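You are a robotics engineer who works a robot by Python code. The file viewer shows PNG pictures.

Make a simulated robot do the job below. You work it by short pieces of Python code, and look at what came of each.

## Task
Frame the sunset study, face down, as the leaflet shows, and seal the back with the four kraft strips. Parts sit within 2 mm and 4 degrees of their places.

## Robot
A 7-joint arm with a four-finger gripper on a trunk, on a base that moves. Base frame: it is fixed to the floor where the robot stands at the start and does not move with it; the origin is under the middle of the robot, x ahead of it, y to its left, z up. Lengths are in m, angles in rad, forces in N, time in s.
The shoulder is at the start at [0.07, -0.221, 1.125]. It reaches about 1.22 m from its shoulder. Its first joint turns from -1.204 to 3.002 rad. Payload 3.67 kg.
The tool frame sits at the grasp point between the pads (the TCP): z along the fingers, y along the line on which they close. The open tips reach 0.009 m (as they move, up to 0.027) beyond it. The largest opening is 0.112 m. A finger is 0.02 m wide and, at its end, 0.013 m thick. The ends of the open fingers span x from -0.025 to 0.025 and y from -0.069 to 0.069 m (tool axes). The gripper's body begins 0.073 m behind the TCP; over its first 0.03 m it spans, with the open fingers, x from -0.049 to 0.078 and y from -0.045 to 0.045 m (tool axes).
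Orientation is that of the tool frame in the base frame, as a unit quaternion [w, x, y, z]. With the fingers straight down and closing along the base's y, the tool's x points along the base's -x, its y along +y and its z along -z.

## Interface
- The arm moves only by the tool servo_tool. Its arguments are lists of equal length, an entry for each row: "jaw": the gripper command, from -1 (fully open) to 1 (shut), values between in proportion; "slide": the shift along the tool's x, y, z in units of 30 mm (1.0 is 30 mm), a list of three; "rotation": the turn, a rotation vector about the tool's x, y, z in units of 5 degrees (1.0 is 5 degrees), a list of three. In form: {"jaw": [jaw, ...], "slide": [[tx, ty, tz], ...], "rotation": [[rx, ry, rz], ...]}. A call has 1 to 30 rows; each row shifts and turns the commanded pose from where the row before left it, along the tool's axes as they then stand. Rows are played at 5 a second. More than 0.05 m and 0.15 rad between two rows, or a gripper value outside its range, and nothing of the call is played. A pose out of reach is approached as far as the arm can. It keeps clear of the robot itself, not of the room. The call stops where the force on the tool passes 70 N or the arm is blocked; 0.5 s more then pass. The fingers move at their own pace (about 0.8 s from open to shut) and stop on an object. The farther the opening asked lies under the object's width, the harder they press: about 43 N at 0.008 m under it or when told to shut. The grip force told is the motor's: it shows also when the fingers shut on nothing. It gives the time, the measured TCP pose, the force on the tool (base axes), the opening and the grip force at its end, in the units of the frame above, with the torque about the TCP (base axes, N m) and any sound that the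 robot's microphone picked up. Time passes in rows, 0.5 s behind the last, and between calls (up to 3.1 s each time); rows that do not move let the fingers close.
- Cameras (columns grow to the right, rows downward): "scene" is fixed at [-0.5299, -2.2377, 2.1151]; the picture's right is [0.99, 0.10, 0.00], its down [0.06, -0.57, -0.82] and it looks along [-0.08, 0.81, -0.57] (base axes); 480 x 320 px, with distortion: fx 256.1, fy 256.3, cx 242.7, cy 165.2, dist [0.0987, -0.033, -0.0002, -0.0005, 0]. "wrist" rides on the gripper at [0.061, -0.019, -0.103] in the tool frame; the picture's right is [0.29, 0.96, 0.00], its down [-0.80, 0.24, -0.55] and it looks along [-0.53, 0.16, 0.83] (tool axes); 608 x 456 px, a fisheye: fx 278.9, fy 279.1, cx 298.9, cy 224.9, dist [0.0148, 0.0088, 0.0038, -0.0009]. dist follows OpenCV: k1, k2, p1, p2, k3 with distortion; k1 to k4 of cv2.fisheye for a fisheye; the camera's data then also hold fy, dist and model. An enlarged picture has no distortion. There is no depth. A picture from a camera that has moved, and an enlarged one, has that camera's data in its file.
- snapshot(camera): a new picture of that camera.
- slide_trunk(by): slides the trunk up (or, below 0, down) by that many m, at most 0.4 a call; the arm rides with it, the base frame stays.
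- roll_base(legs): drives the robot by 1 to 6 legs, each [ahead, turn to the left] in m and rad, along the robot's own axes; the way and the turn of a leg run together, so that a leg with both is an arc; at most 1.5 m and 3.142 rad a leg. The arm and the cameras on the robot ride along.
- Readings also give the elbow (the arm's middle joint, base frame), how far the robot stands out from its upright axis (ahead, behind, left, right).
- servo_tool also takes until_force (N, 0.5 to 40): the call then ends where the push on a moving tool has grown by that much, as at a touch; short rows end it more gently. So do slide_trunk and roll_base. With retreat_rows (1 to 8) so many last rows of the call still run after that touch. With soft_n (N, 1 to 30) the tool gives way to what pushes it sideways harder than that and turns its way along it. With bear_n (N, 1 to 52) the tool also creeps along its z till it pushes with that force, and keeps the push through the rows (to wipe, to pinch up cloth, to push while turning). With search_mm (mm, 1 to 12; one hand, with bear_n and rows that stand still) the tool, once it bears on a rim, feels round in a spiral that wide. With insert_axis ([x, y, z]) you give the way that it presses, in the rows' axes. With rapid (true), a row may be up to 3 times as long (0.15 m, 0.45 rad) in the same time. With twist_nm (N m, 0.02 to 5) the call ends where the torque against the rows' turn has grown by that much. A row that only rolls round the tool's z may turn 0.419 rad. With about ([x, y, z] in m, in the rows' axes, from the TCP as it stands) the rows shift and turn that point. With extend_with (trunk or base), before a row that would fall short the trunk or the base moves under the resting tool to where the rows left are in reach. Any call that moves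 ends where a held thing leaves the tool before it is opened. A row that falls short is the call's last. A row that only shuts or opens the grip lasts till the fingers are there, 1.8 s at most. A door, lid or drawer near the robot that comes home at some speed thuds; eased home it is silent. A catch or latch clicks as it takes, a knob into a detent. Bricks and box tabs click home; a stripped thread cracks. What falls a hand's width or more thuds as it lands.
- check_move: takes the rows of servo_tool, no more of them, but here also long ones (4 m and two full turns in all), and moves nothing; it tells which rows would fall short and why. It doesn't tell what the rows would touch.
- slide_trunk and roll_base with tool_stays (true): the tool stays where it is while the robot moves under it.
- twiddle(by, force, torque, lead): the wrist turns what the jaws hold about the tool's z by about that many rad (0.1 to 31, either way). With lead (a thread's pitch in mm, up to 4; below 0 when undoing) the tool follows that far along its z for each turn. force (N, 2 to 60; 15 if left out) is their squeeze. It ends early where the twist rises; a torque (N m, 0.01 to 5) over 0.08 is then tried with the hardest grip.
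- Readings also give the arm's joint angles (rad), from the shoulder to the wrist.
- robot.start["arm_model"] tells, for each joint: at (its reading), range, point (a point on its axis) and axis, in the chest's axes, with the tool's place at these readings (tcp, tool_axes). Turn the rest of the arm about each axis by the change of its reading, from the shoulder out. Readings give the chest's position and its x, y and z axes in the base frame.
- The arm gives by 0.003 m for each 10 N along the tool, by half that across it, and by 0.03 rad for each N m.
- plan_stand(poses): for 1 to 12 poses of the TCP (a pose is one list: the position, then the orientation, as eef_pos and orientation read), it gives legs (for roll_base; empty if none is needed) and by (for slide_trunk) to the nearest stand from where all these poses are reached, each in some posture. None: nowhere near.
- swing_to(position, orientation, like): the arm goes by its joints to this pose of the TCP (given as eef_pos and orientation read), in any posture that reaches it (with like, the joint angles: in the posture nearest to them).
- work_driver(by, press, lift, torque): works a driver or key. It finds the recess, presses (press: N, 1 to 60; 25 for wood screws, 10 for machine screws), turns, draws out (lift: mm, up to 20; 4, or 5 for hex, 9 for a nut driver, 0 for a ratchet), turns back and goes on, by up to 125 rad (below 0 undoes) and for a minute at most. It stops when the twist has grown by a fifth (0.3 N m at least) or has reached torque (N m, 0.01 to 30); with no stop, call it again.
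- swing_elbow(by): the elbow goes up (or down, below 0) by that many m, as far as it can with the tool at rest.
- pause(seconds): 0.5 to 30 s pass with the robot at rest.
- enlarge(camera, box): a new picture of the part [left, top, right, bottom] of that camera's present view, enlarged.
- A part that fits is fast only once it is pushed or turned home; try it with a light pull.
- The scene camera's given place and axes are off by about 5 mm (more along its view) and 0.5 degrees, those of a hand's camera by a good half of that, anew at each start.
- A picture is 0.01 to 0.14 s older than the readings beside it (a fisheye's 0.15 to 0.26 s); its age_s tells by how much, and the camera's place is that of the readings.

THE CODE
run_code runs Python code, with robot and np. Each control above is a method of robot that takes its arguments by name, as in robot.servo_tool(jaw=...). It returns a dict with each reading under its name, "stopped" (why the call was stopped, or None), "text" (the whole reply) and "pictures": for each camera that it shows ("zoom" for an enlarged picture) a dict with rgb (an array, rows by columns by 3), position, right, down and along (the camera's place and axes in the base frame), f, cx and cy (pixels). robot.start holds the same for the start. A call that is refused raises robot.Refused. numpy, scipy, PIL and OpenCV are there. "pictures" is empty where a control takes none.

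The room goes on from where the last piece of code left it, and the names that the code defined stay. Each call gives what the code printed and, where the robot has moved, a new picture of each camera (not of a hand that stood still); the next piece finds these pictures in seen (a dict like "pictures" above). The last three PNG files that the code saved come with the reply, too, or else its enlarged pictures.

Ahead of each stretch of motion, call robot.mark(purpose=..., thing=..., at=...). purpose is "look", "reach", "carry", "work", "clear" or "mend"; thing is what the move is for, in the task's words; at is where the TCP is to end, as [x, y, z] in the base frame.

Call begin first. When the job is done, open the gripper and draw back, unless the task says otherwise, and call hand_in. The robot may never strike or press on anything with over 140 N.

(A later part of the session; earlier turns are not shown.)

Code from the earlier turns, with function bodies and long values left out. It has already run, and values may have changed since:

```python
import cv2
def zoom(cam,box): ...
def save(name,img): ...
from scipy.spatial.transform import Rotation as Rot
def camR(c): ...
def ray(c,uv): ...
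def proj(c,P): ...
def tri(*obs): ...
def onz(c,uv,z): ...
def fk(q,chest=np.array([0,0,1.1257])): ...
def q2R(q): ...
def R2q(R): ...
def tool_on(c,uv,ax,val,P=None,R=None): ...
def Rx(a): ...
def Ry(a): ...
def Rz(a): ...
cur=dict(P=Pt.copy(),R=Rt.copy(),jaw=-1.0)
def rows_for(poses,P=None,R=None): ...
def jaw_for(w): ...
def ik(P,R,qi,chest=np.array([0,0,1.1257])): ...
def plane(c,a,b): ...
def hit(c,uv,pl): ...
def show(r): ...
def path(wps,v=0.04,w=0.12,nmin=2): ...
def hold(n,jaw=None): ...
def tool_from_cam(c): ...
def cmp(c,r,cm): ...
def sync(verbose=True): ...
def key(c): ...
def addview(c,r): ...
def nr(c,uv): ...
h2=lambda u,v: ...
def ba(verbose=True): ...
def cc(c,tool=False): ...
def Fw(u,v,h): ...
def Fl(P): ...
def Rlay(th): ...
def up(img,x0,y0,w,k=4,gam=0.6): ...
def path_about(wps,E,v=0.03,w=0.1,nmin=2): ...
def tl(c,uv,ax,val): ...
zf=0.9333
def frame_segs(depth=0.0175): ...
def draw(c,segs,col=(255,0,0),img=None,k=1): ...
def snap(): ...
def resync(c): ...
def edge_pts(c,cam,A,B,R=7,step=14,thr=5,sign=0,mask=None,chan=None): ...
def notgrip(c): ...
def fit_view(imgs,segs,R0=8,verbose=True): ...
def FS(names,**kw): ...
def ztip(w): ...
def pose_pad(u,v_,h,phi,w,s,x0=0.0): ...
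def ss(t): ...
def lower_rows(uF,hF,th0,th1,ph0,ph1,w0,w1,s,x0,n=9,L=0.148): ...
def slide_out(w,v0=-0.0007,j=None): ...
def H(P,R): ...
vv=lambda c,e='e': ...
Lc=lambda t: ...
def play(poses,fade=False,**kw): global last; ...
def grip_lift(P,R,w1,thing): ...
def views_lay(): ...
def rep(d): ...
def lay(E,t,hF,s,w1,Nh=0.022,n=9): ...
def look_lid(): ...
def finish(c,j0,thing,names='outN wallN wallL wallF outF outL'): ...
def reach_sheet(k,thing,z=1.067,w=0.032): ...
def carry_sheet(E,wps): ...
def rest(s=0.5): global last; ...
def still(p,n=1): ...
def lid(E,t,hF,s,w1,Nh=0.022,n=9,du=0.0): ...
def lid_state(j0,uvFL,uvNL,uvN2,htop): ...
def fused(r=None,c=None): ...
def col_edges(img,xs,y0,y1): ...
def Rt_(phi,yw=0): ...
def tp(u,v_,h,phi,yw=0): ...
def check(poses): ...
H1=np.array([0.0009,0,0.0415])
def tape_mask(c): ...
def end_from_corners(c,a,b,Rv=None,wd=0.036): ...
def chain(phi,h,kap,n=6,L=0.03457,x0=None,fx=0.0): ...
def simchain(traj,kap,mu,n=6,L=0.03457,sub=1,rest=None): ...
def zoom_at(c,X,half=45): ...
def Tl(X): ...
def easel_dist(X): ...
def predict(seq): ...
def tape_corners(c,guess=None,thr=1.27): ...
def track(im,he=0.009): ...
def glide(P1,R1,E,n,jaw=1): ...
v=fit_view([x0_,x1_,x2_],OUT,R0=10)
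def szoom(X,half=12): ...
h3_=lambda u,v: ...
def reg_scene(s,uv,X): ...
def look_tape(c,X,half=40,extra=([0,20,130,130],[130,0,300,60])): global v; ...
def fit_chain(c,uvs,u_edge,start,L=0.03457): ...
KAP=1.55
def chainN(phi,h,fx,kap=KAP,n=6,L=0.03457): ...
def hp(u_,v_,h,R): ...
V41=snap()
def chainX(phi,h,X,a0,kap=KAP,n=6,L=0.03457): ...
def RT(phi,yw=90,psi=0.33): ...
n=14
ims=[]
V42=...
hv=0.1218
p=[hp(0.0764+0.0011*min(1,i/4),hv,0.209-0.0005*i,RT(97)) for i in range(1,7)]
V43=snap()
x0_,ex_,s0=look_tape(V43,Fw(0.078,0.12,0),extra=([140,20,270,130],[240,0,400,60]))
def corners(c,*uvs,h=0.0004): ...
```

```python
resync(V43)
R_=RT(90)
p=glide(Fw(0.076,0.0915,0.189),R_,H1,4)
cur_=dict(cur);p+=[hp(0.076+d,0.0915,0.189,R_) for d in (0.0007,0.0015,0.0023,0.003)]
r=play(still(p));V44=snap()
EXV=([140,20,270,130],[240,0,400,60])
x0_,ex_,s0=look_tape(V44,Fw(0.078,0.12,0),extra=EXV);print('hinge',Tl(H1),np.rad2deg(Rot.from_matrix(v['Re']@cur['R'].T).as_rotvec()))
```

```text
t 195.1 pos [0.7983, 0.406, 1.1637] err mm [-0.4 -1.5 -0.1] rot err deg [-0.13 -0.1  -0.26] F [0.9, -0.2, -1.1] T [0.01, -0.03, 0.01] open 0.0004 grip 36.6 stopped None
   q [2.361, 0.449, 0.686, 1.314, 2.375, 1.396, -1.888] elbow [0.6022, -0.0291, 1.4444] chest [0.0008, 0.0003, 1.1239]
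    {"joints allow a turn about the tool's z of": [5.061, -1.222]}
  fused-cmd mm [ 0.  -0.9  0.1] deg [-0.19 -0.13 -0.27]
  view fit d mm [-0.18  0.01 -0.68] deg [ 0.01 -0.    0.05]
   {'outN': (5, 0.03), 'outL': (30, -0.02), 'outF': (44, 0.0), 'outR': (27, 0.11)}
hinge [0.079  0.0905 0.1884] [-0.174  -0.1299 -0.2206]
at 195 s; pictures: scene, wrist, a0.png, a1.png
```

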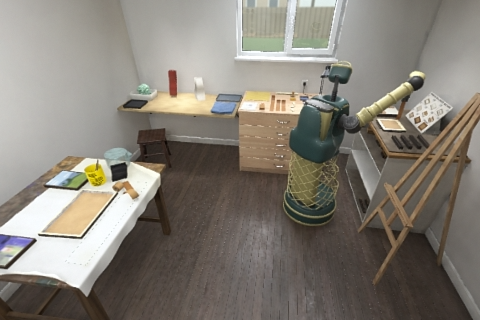

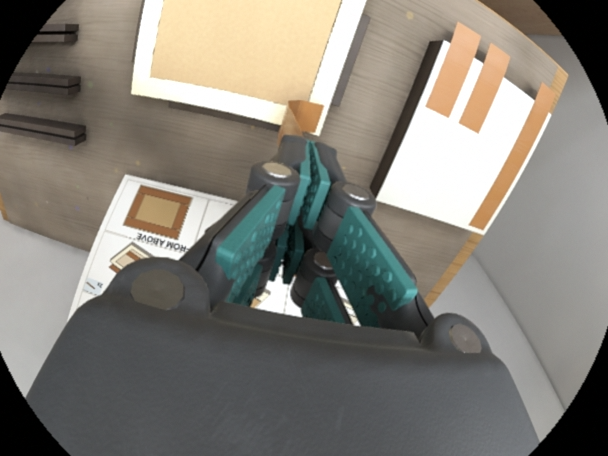

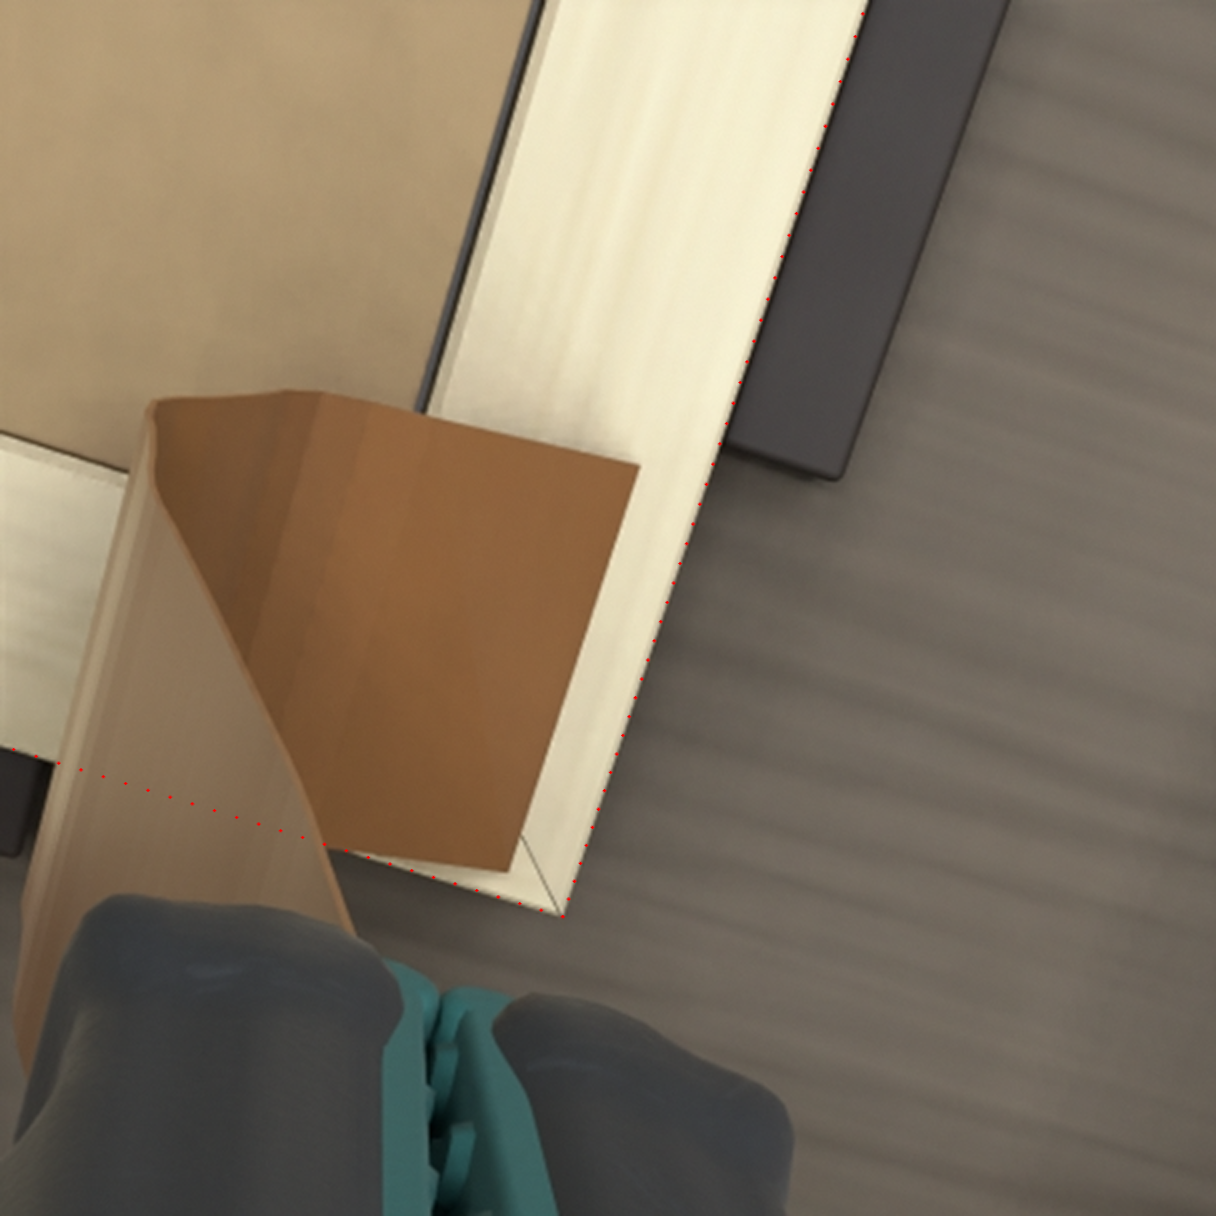

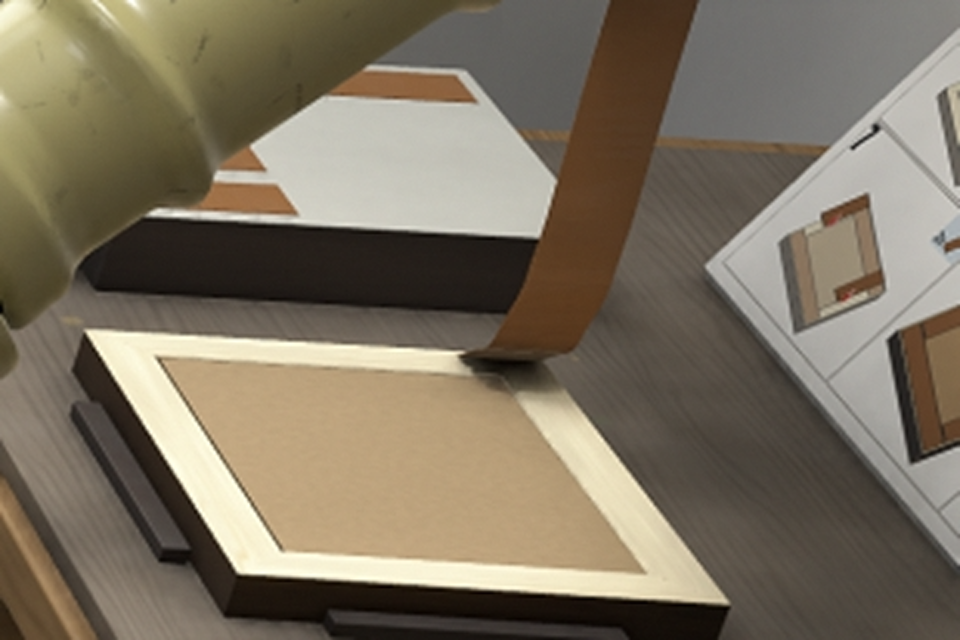

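```python
corners(x0_,(640.5,465.5),(508.5,872))
for ph,h in [(90,0.188),(90,0.18),(90,0.172),(90,0.165),(70,0.18),(70,0.17)]:
    a=chain(ph,h,KAP)[0];X0=chainN(ph,h,0)[0];row=[]
    for X in np.arange(X0,X0-0.06,-0.012):
        a,(N,Hh)=chainX(ph,h,X,a);row.append((round(X*1e3),round(float(np.rad2deg(a[-1]))),round(float(Hh/N),2)))
    print(ph,h,row)
```

```text
[[61.5, 118.94], [97.45, 118.85]] mid [ 79.48 118.9 ]
90 0.188 [(56, 37, -0.0), (44, 34, -0.16), (32, 33, -0.23), (20, 33, -0.26), (8, 35, -0.27)]
90 0.18 [(65, 27, -0.0), (53, 24, -0.16), (41, 22, -0.25), (29, 21, -0.3), (17, 22, -0.32)]
90 0.172 [(72, 17, -0.0), (60, 14, -0.17), (48, 12, -0.27), (36, 11, -0.33), (24, 11, -0.37)]
90 0.165 [(77, 10, 0.0), (65, 7, -0.17), (53, 4, -0.27), (41, 3, -0.35), (29, 2, -0.39)]
70 0.18 [(68, 27, 0.0), (56, 23, -0.17), (44, 21, -0.26), (32, 21, -0.31), (20, 21, -0.33)]
70 0.17 [(77, 15, -0.0), (65, 12, -0.17), (53, 9, -0.27), (41, 8, -0.34), (29, 8, -0.38)]
at 195 s; pictures: none, as the robot has not moved
```

```python
resync(V44)
p=glide(Fw(0.0785,0.099,0.185),R_,H1,4)
p+=[hp(0.0785-d,0.099,0.185,R_) for d in (0.001,0.003,0.006,0.009,0.011,0.012)]
r=play(still(p));V45=snap()
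x0_,ex_,s0=look_tape(V45,Fw(0.072,0.12,0),extra=EXV);print('hinge',Tl(H1),np.rad2deg(Rot.from_matrix(v['Re']@cur['R'].T).as_rotvec()))
```

```text
t 197.4 pos [0.7882, 0.4144, 1.1607] err mm [ 1.6 -1.2  0.9] rot err deg [ 0.34  0.01 -0.26] F [-1.2, -0.4, -0.4] T [0.0, -0.05, -0.02] open 0.0004 grip 37.4 stopped None
   q [2.358, 0.442, 0.695, 1.328, 2.377, 1.381, -1.869] elbow [0.6026, -0.0247, 1.4444] chest [0.0007, 0.0004, 1.1239]
    {"joints allow a turn about the tool's z of": [5.061, -1.222]}
  fused-cmd mm [ 1.4 -0.5  0.3] deg [ 0.32 -0.04 -0.28]
  view fit d mm [ 0.55 -0.04 -0.57] deg [-0.   -0.06  0.04]
   {'outN': (11, -0.15), 'outL': (16, 0.0), 'outF': (46, -0.02)}
hinge [0.0685 0.0988 0.1847] [ 0.3149 -0.0943 -0.234 ]
at 197 s; pictures: scene, wrist, a0.png, a1.png
```

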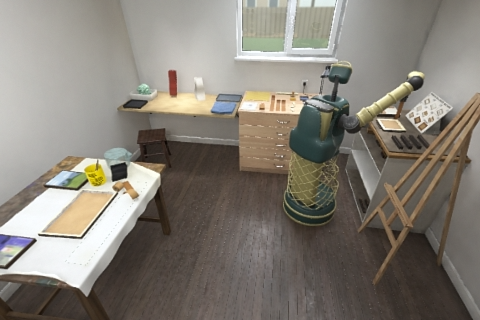

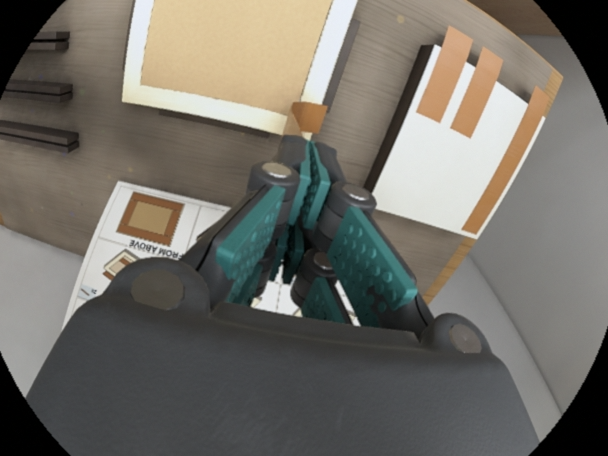

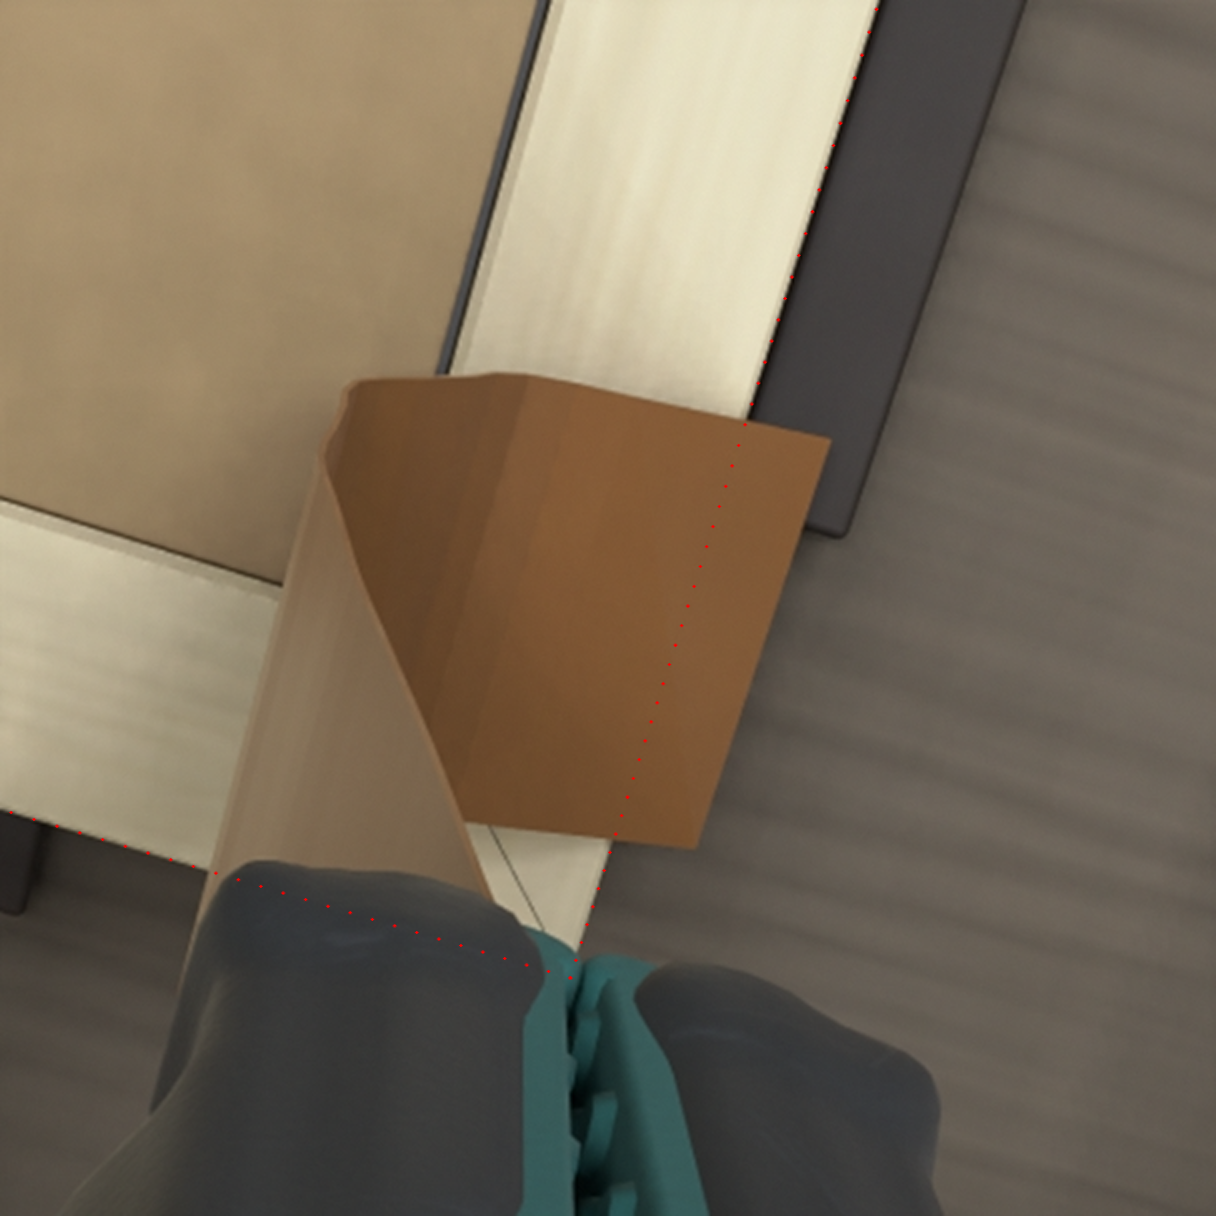

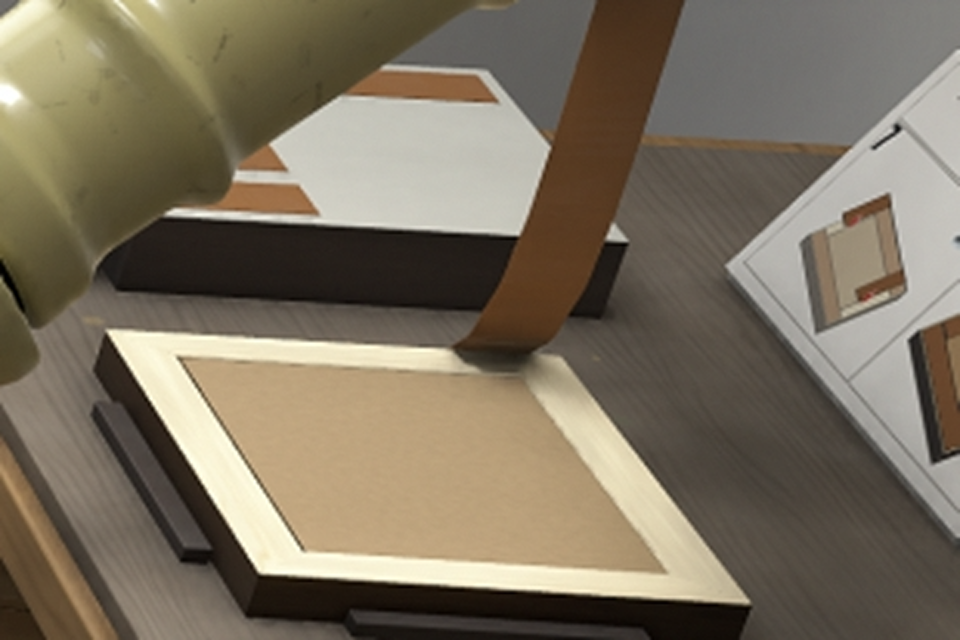

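```python
corners(x0_,(831,439),(696,849),h=-0.005)
last=robot.pause(seconds=0.8);V46=snap();xb=zoom_at(V46,Fw(0.072,0.12,0),40);xc=zoom('wrist',[265,85,345,165]);s1=szoom(Fw(0.078,0.12,0.03),10)
save('a0.png',np.hstack([x0_['rgb'],xb['rgb'],xc['rgb']]));save('a1.png',cv2.resize(s1['rgb'],None,fx=2,fy=2,interpolation=cv2.INTER_CUBIC))
for he,ve in [(-0.003,0.1325),(-0.0055,0.133),(-0.009,0.1335),(-0.013,0.134)]:
    h=0.1847-he;a,(N,Hh)=chainX(90,h,ve-0.0988,chain(90,h,KAP)[0]);x=np.r_[0,np.cumsum(np.cos(a))]*0.03457;z=0.1847-np.r_[0,np.cumsum(np.sin(a))]*0.03457
    print(he,np.rad2deg(a).round(0),round(Hh/N,2),(proj(cc(x0_),np.array([Fw(0.0507,0.0988+x[i],z[i]) for i in range(7)]))*2).round(0).tolist())
```

```text
[[50.84, 133.15], [86.87, 133.13]] mid [ 68.85 133.14]
  fused-cmd mm [ 1.4 -0.5  0.3] deg [ 0.32 -0.04 -0.28]
-0.003 [95. 97. 96. 88. 65. 33.] -0.22 [[521.0, 975.0], [440.0, 747.0], [361.0, 577.0], [305.0, 450.0], [327.0, 371.0], [509.0, 367.0], [826.0, 439.0]]
-0.0055 [94. 96. 95. 87. 66. 37.] -0.2 [[521.0, 975.0], [449.0, 750.0], [381.0, 583.0], [335.0, 459.0], [361.0, 382.0], [531.0, 374.0], [829.0, 435.0]]
-0.009 [93. 94. 93. 86. 68. 43.] -0.15 [[521.0, 975.0], [463.0, 754.0], [412.0, 592.0], [382.0, 473.0], [413.0, 398.0], [566.0, 384.0], [830.0, 430.0]]
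-0.013 [91. 91. 90. 84. 70. 52.] -0.08 [[521.0, 975.0], [484.0, 760.0], [455.0, 605.0], [447.0, 493.0], [487.0, 421.0], [616.0, 399.0], [831.0, 424.0]]
at 198 s; pictures: scene, wrist, a0.png, a1.png
```

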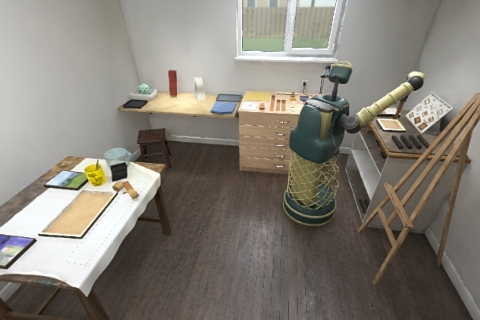

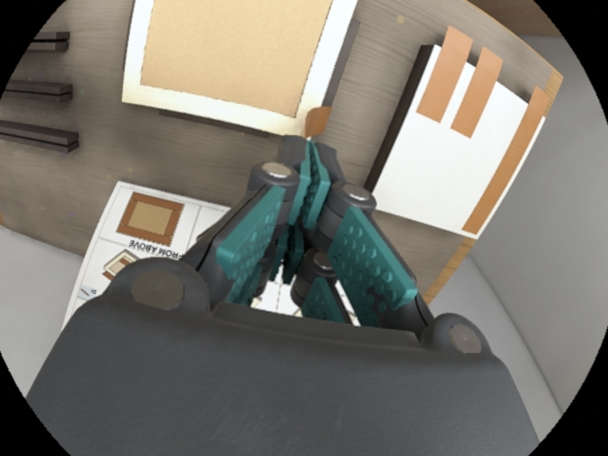

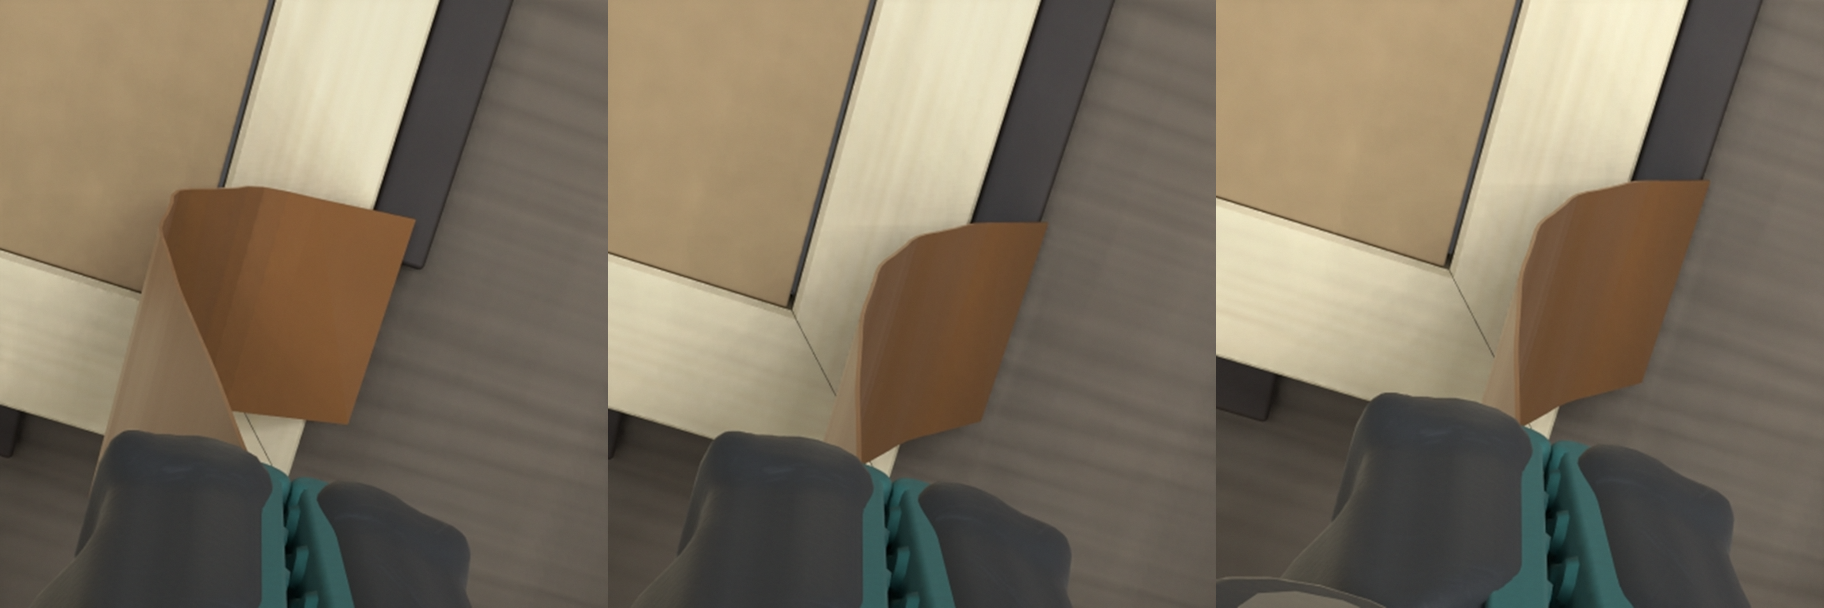

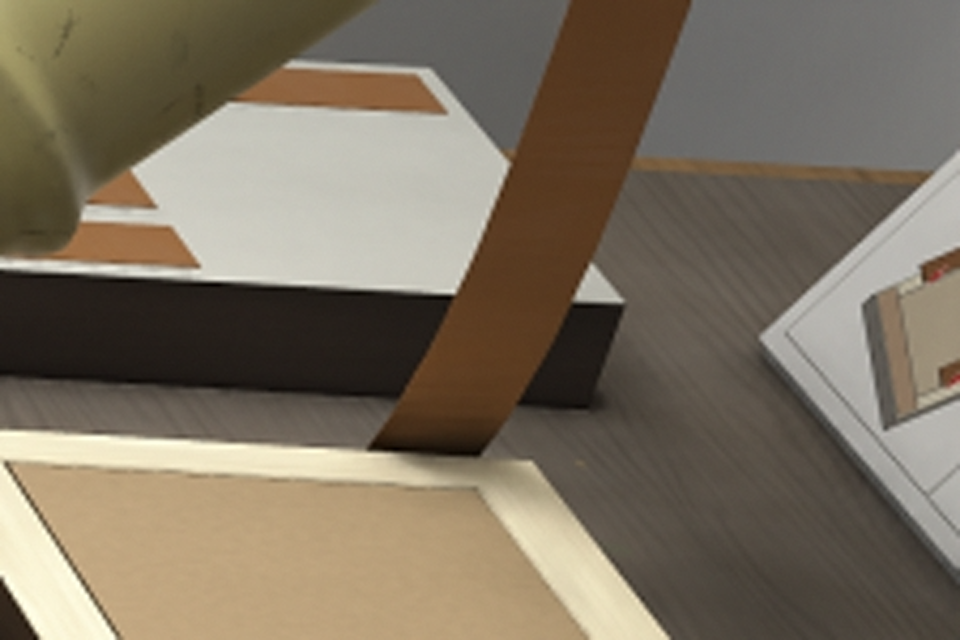

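```python
resync(V45)
robot.mark(purpose='mend',thing='long kraft strip',at=[float(x) for x in hp(0.078,0.1237,0.209,Rt_(97,90))[0]])
p=glide(Fw(0.078,0.1237,0.2035),RT(97),H1,14)
p=still(p,6)+[hp(0.078,0.1237,h,RT(97)) for h in (0.2045,0.206,0.208,0.2095,0.2105)]
r=play(p)
ims=[]
for s in (14,0.6,0.6):
    last=robot.pause(seconds=s);V47=snap();ims.append(zoom('wrist',[275,75,355,155]))
x0_,ex_,s0=look_tape(V47,Fw(0.078,0.12,0),extra=EXV);print('hinge',Tl(H1),np.rad2deg(Rot.from_matrix(v['Re']@RT(97).T).as_rotvec()))
def tip_track(c,he):
    im=c['rgb'].astype(float)+1;m=(im[...,0]/im[...,2]>1.5)&(im[...,0]/im[...,1]>1.15)
    yy,xx=np.nonzero(m);cam=cc(c)
    u0_=proj(cam,Fw(0.06,0.11,0))[0];k=(xx>u0_[0])&(yy>u0_[1]-60)&(yy<u0_[1]+120)
    i=np.argmin(yy[k]);return Fl(onz(cam,(xx[k][i]+0.5,yy[k][i]),zf+he))
print([tip_track(c,0.002) for c in ims])
save('a2.png',np.hstack([i['rgb'] for i in ims]))
```

```text
t 203.4 pos [0.7995, 0.4454, 1.1861] err mm [0.  0.6 1.1] rot err deg [0.12 0.2  0.09] F [-0.3, -0.3, 0.2] T [0.0, 0.0, 0.02] open 0.0004 grip 37.0 stopped None
   q [2.292, 0.325, 0.707, 1.114, 2.396, 1.573, -1.932] elbow [0.5906, 0.0412, 1.4321] chest [0.0006, 0.0004, 1.1239]
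    {"joints allow a turn about the tool's z of": [5.061, -1.222]}
  fused-cmd mm [-1.4  1.   1.6] deg [0.01 0.23 0.1 ]
  fused-cmd mm [-1.4  1.   1.6] deg [0.01 0.23 0.1 ]
  fused-cmd mm [-1.5  1.   1.5] deg [0.01 0.23 0.1 ]
  view fit d mm [ 0.48  0.07 -0.67] deg [ 0.03 -0.05  0.08]
   {'outN': (13, 0.0), 'outL': (30, 0.0), 'outF': (43, 0.01), 'outR': (27, 0.0)}
hinge [0.0768 0.1247 0.2113] [0.0437 0.1814 0.1768]
[array([0.0448, 0.1252, 0.002 ]), array([0.0448, 0.1252, 0.002 ]), array([0.0449, 0.1254, 0.002 ])]
at 219 s; pictures: scene, wrist, a0.png, a1.png, a2.png
```

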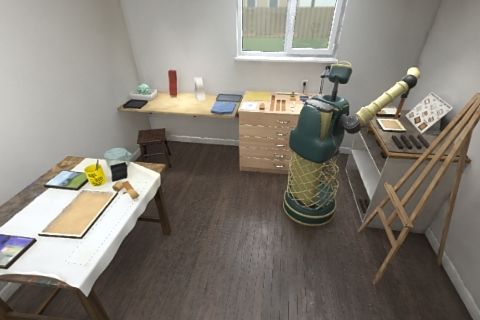

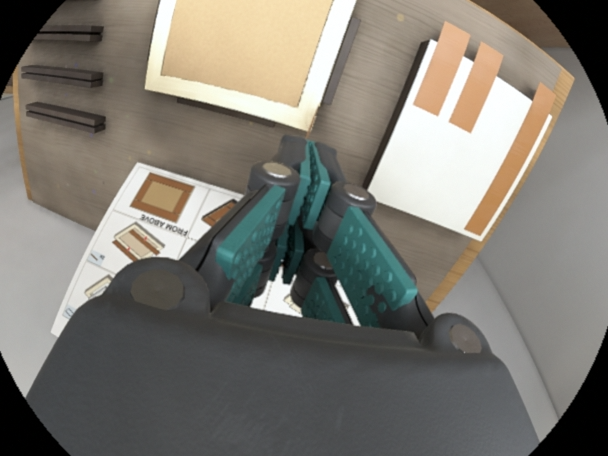

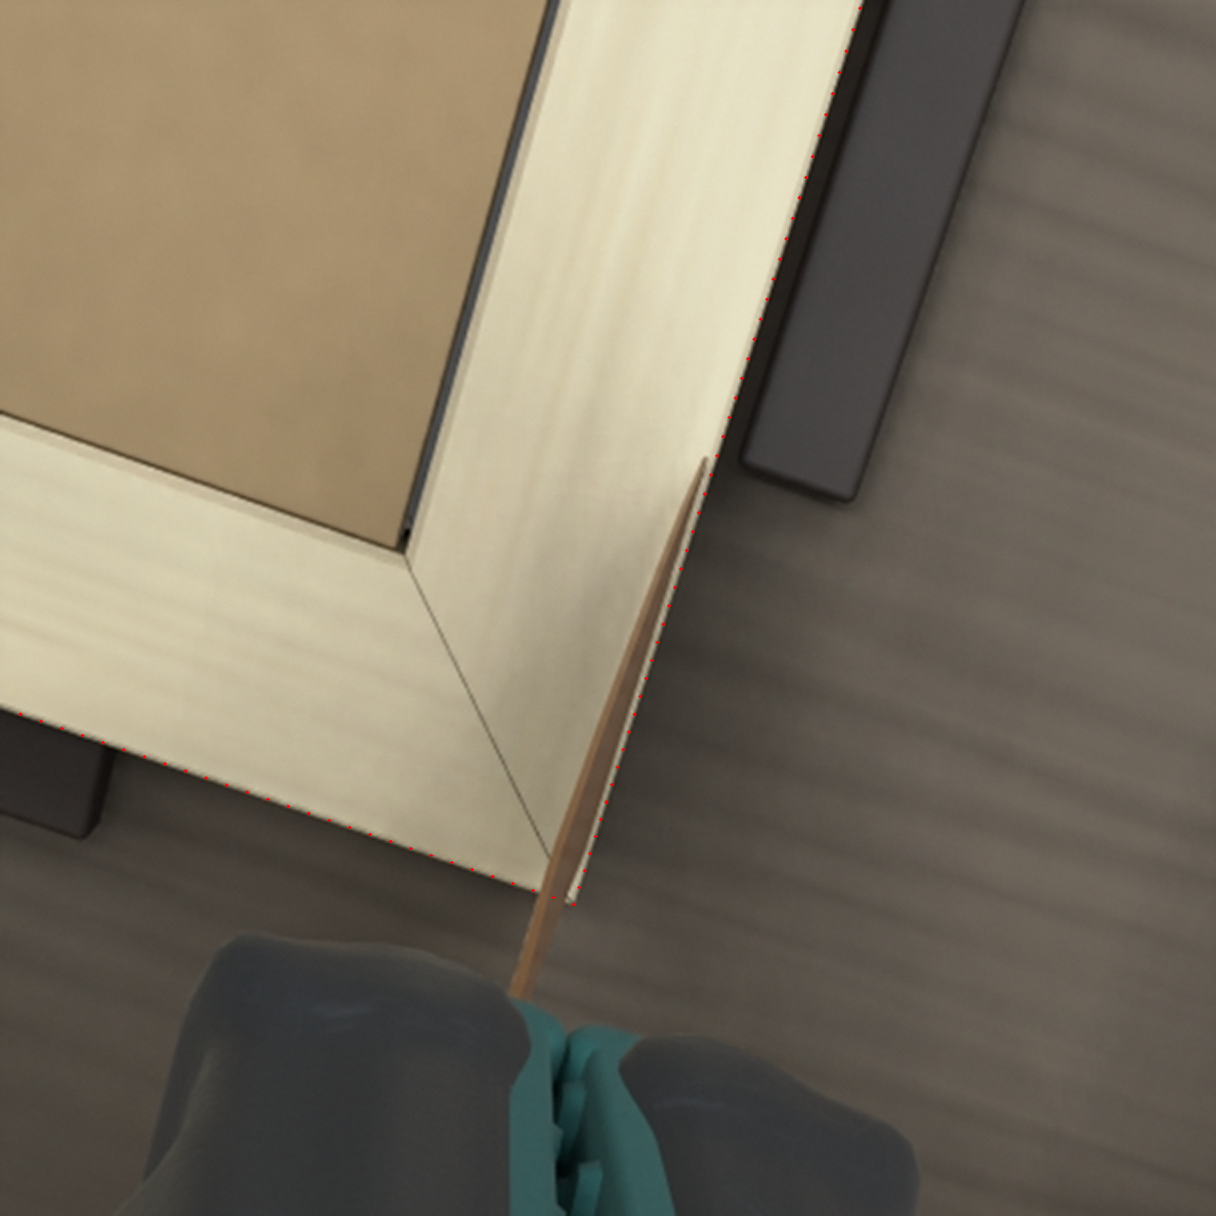

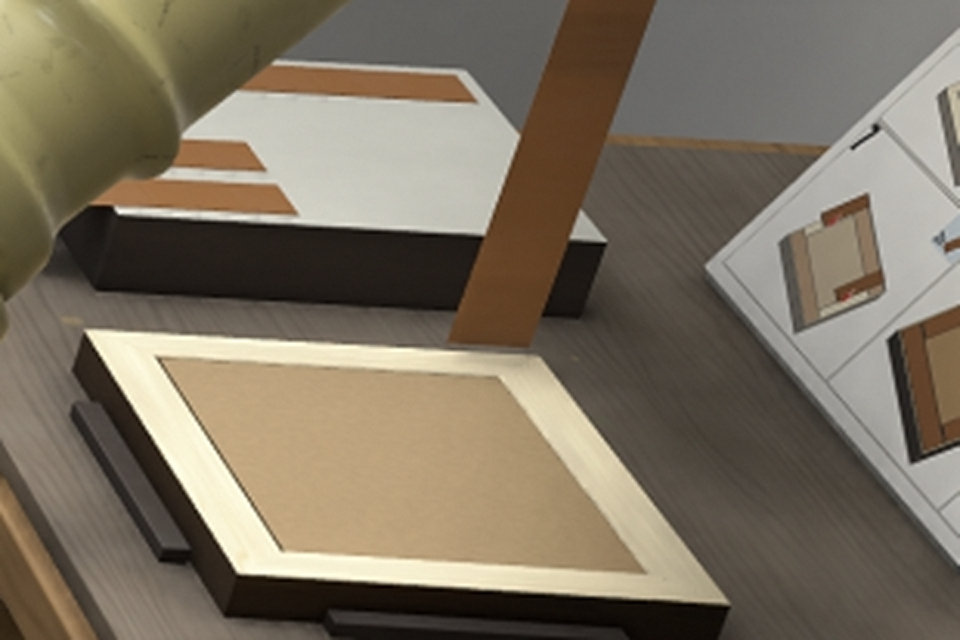

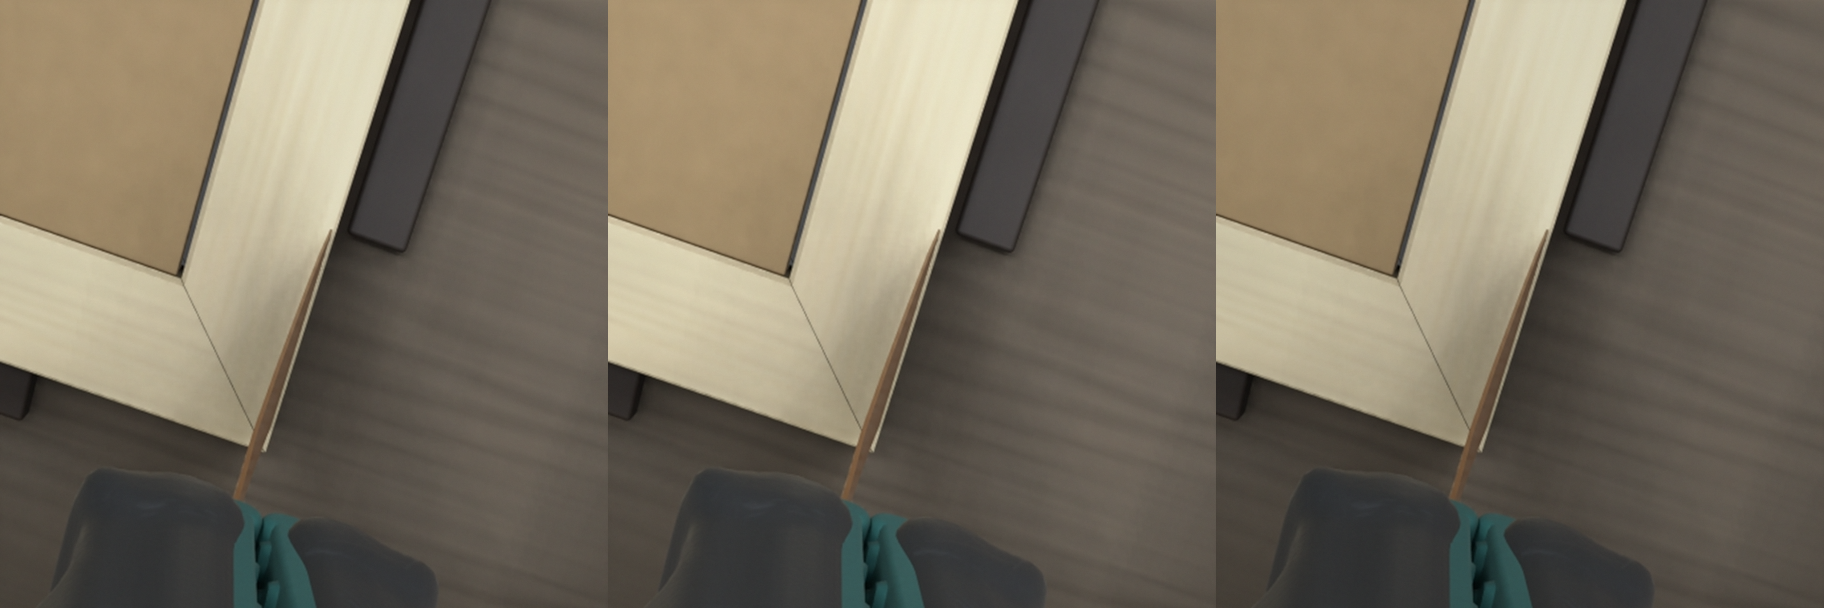

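```python
corners(x0_,(707,458),h=0.004)
resync(V47)
r=play(still(glide(Fw(0.0785,0.1228,0.2088),RT(97),H1,8),2));V48=snap()
x0_,ex_,s0=look_tape(V48,Fw(0.078,0.12,0),extra=EXV);print('hinge',Tl(H1),np.rad2deg(Rot.from_matrix(v['Re']@RT(97).T).as_rotvec()))
ims=[zoom('wrist',[275,75,355,155])]
last=robot.pause(seconds=0.6);ims.append(zoom('wrist',[275,75,355,155]))
save('a2.png',np.hstack([i['rgb'] for i in ims]))
```

```text
[[58.0, 124.25]] mid [ 58.   124.25]
t 220.7 pos [0.8002, 0.4444, 1.1839] err mm [0.2 0.5 0.6] rot err deg [0.12 0.2  0.09] F [0.0, -0.4, 1.3] T [0.01, -0.03, 0.0] open 0.0004 grip 37.1 stopped None
   q [2.29, 0.328, 0.707, 1.117, 2.395, 1.571, -1.932] elbow [0.5901, 0.0391, 1.432] chest [0.0006, 0.0004, 1.1239]
    {'mean force': [-0.04, 0.25, -0.04], "joints allow a turn about the tool's z of": [5.061, -1.222]}
  fused-cmd mm [0.2 0.5 0.9] deg [0.05 0.24 0.05]
  view fit d mm [ 0.46 -0.01 -0.63] deg [ 0.01 -0.05  0.12]
   {'outN': (11, -0.11), 'outL': (30, 0.01), 'outF': (52, -0.0), 'outR': (27, -0.03)}
hinge [0.079  0.1233 0.2091] [0.0585 0.1843 0.1754]
at 221 s; pictures: scene, wrist, a0.png, a1.png, a2.png
```

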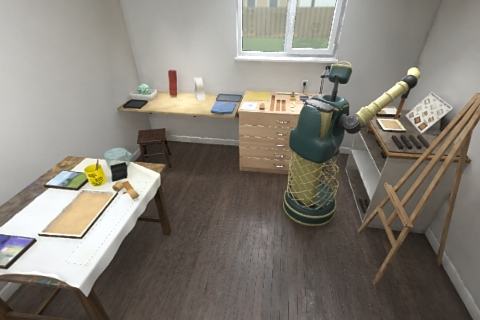

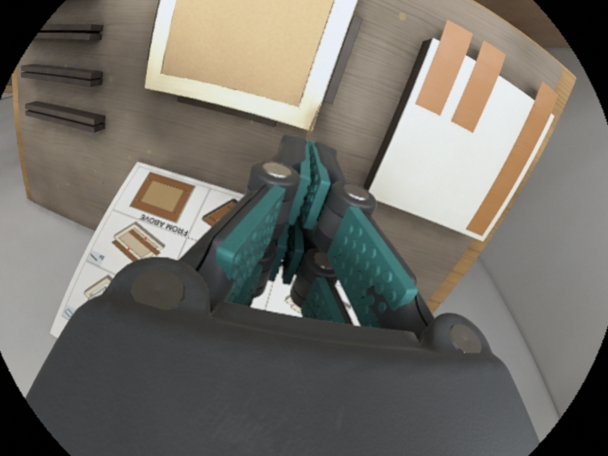

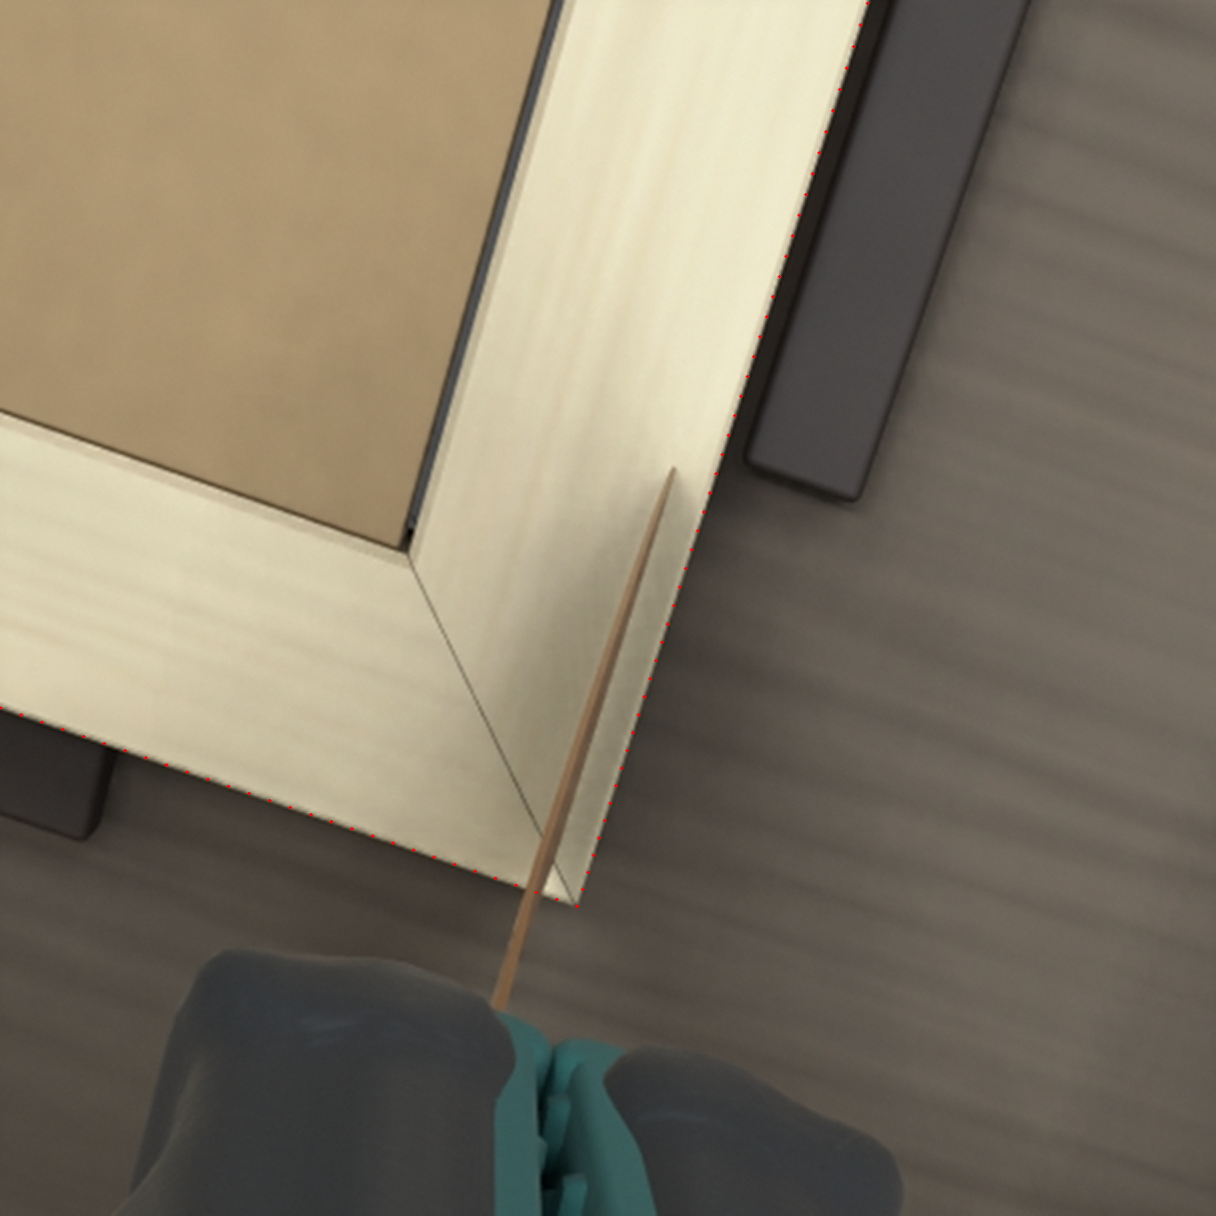

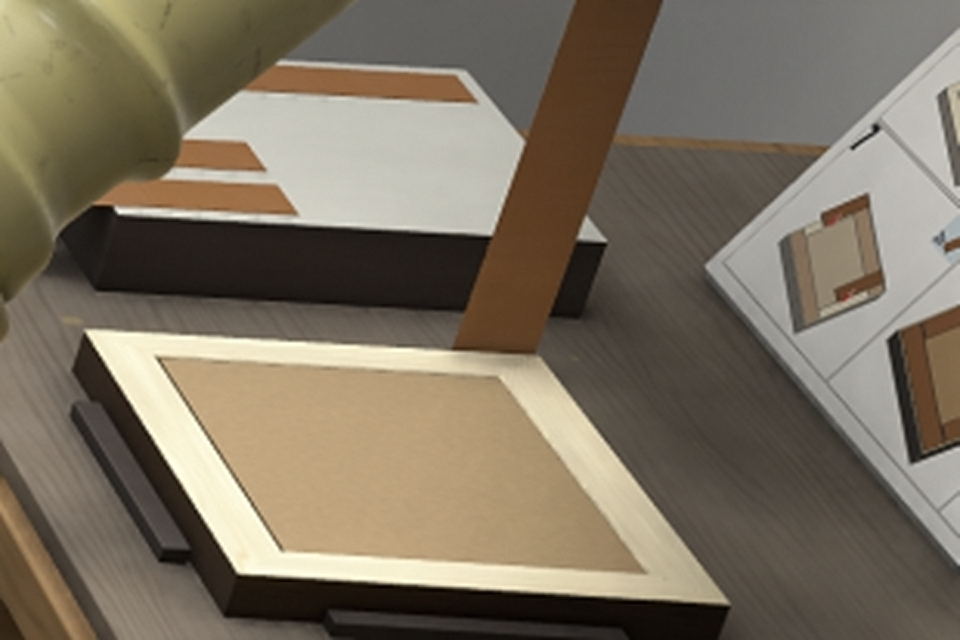

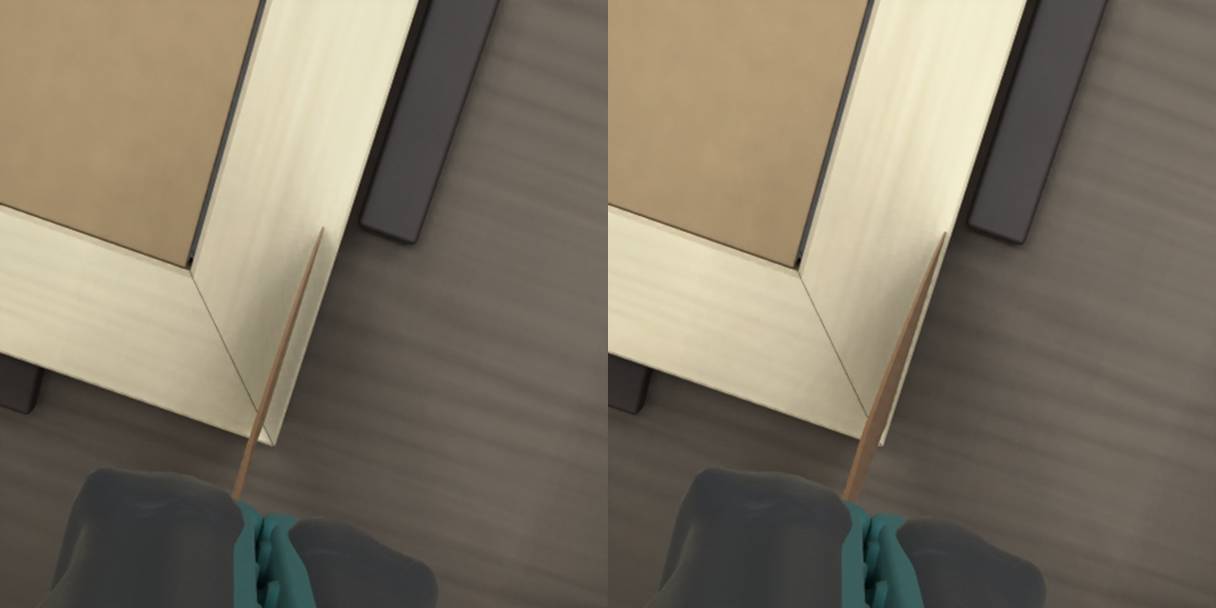

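```python
resync(V48);u_,v_,h_=Tl(H1);Rk=cur['R']
last=robot.pause(seconds=14)
p=[hp(u_,v_-X,0.2074-d,Rk) for X,d in [(0,0.0005),(0,0.002),(0,0.003),(0.0005,0.0037),(0.002,0.0045),(0.005,0.0055),(0.01,0.0068),(0.016,0.008),(0.022,0.0092),(0.027,0.0103),(0.030,0.011)]]
r=play(still(p));V49=snap()
x0_,ex_,s0=look_tape(V49,Fw(0.078,0.12,0),extra=EXV);print('hinge',Tl(H1),np.rad2deg(Rot.from_matrix(v['Re']@RT(97).T).as_rotvec()))
```

```text
t 238.2 pos [0.7982, 0.4133, 1.1691] err mm [-1.  -1.1 -1.8] rot err deg [-0.51  0.03  0.03] F [-0.4, -0.6, 0.1] T [0.0, 0.01, -0.01] open 0.0004 grip 36.8 stopped None
   q [2.328, 0.374, 0.674, 1.216, 2.386, 1.531, -1.918] elbow [0.5957, 0.0099, 1.4395] chest [0.0007, 0.0003, 1.1239]
    {"joints allow a turn about the tool's z of": [5.061, -1.222]}
  fused-cmd mm [-1.4  0.2 -0.5] deg [-0.52  0.03 -0.04]
  view fit d mm [ 1.05  0.43 -0.23] deg [ 0.03 -0.07  0.05]
   {'outN': (15, 0.02), 'outL': (29, 0.01), 'outF': (40, -0.0), 'outR': (29, 0.02)}
hinge [0.0787 0.0936 0.1957] [-0.4317  0.1437  0.1805]
at 238 s; pictures: scene, wrist, a0.png, a1.png
```

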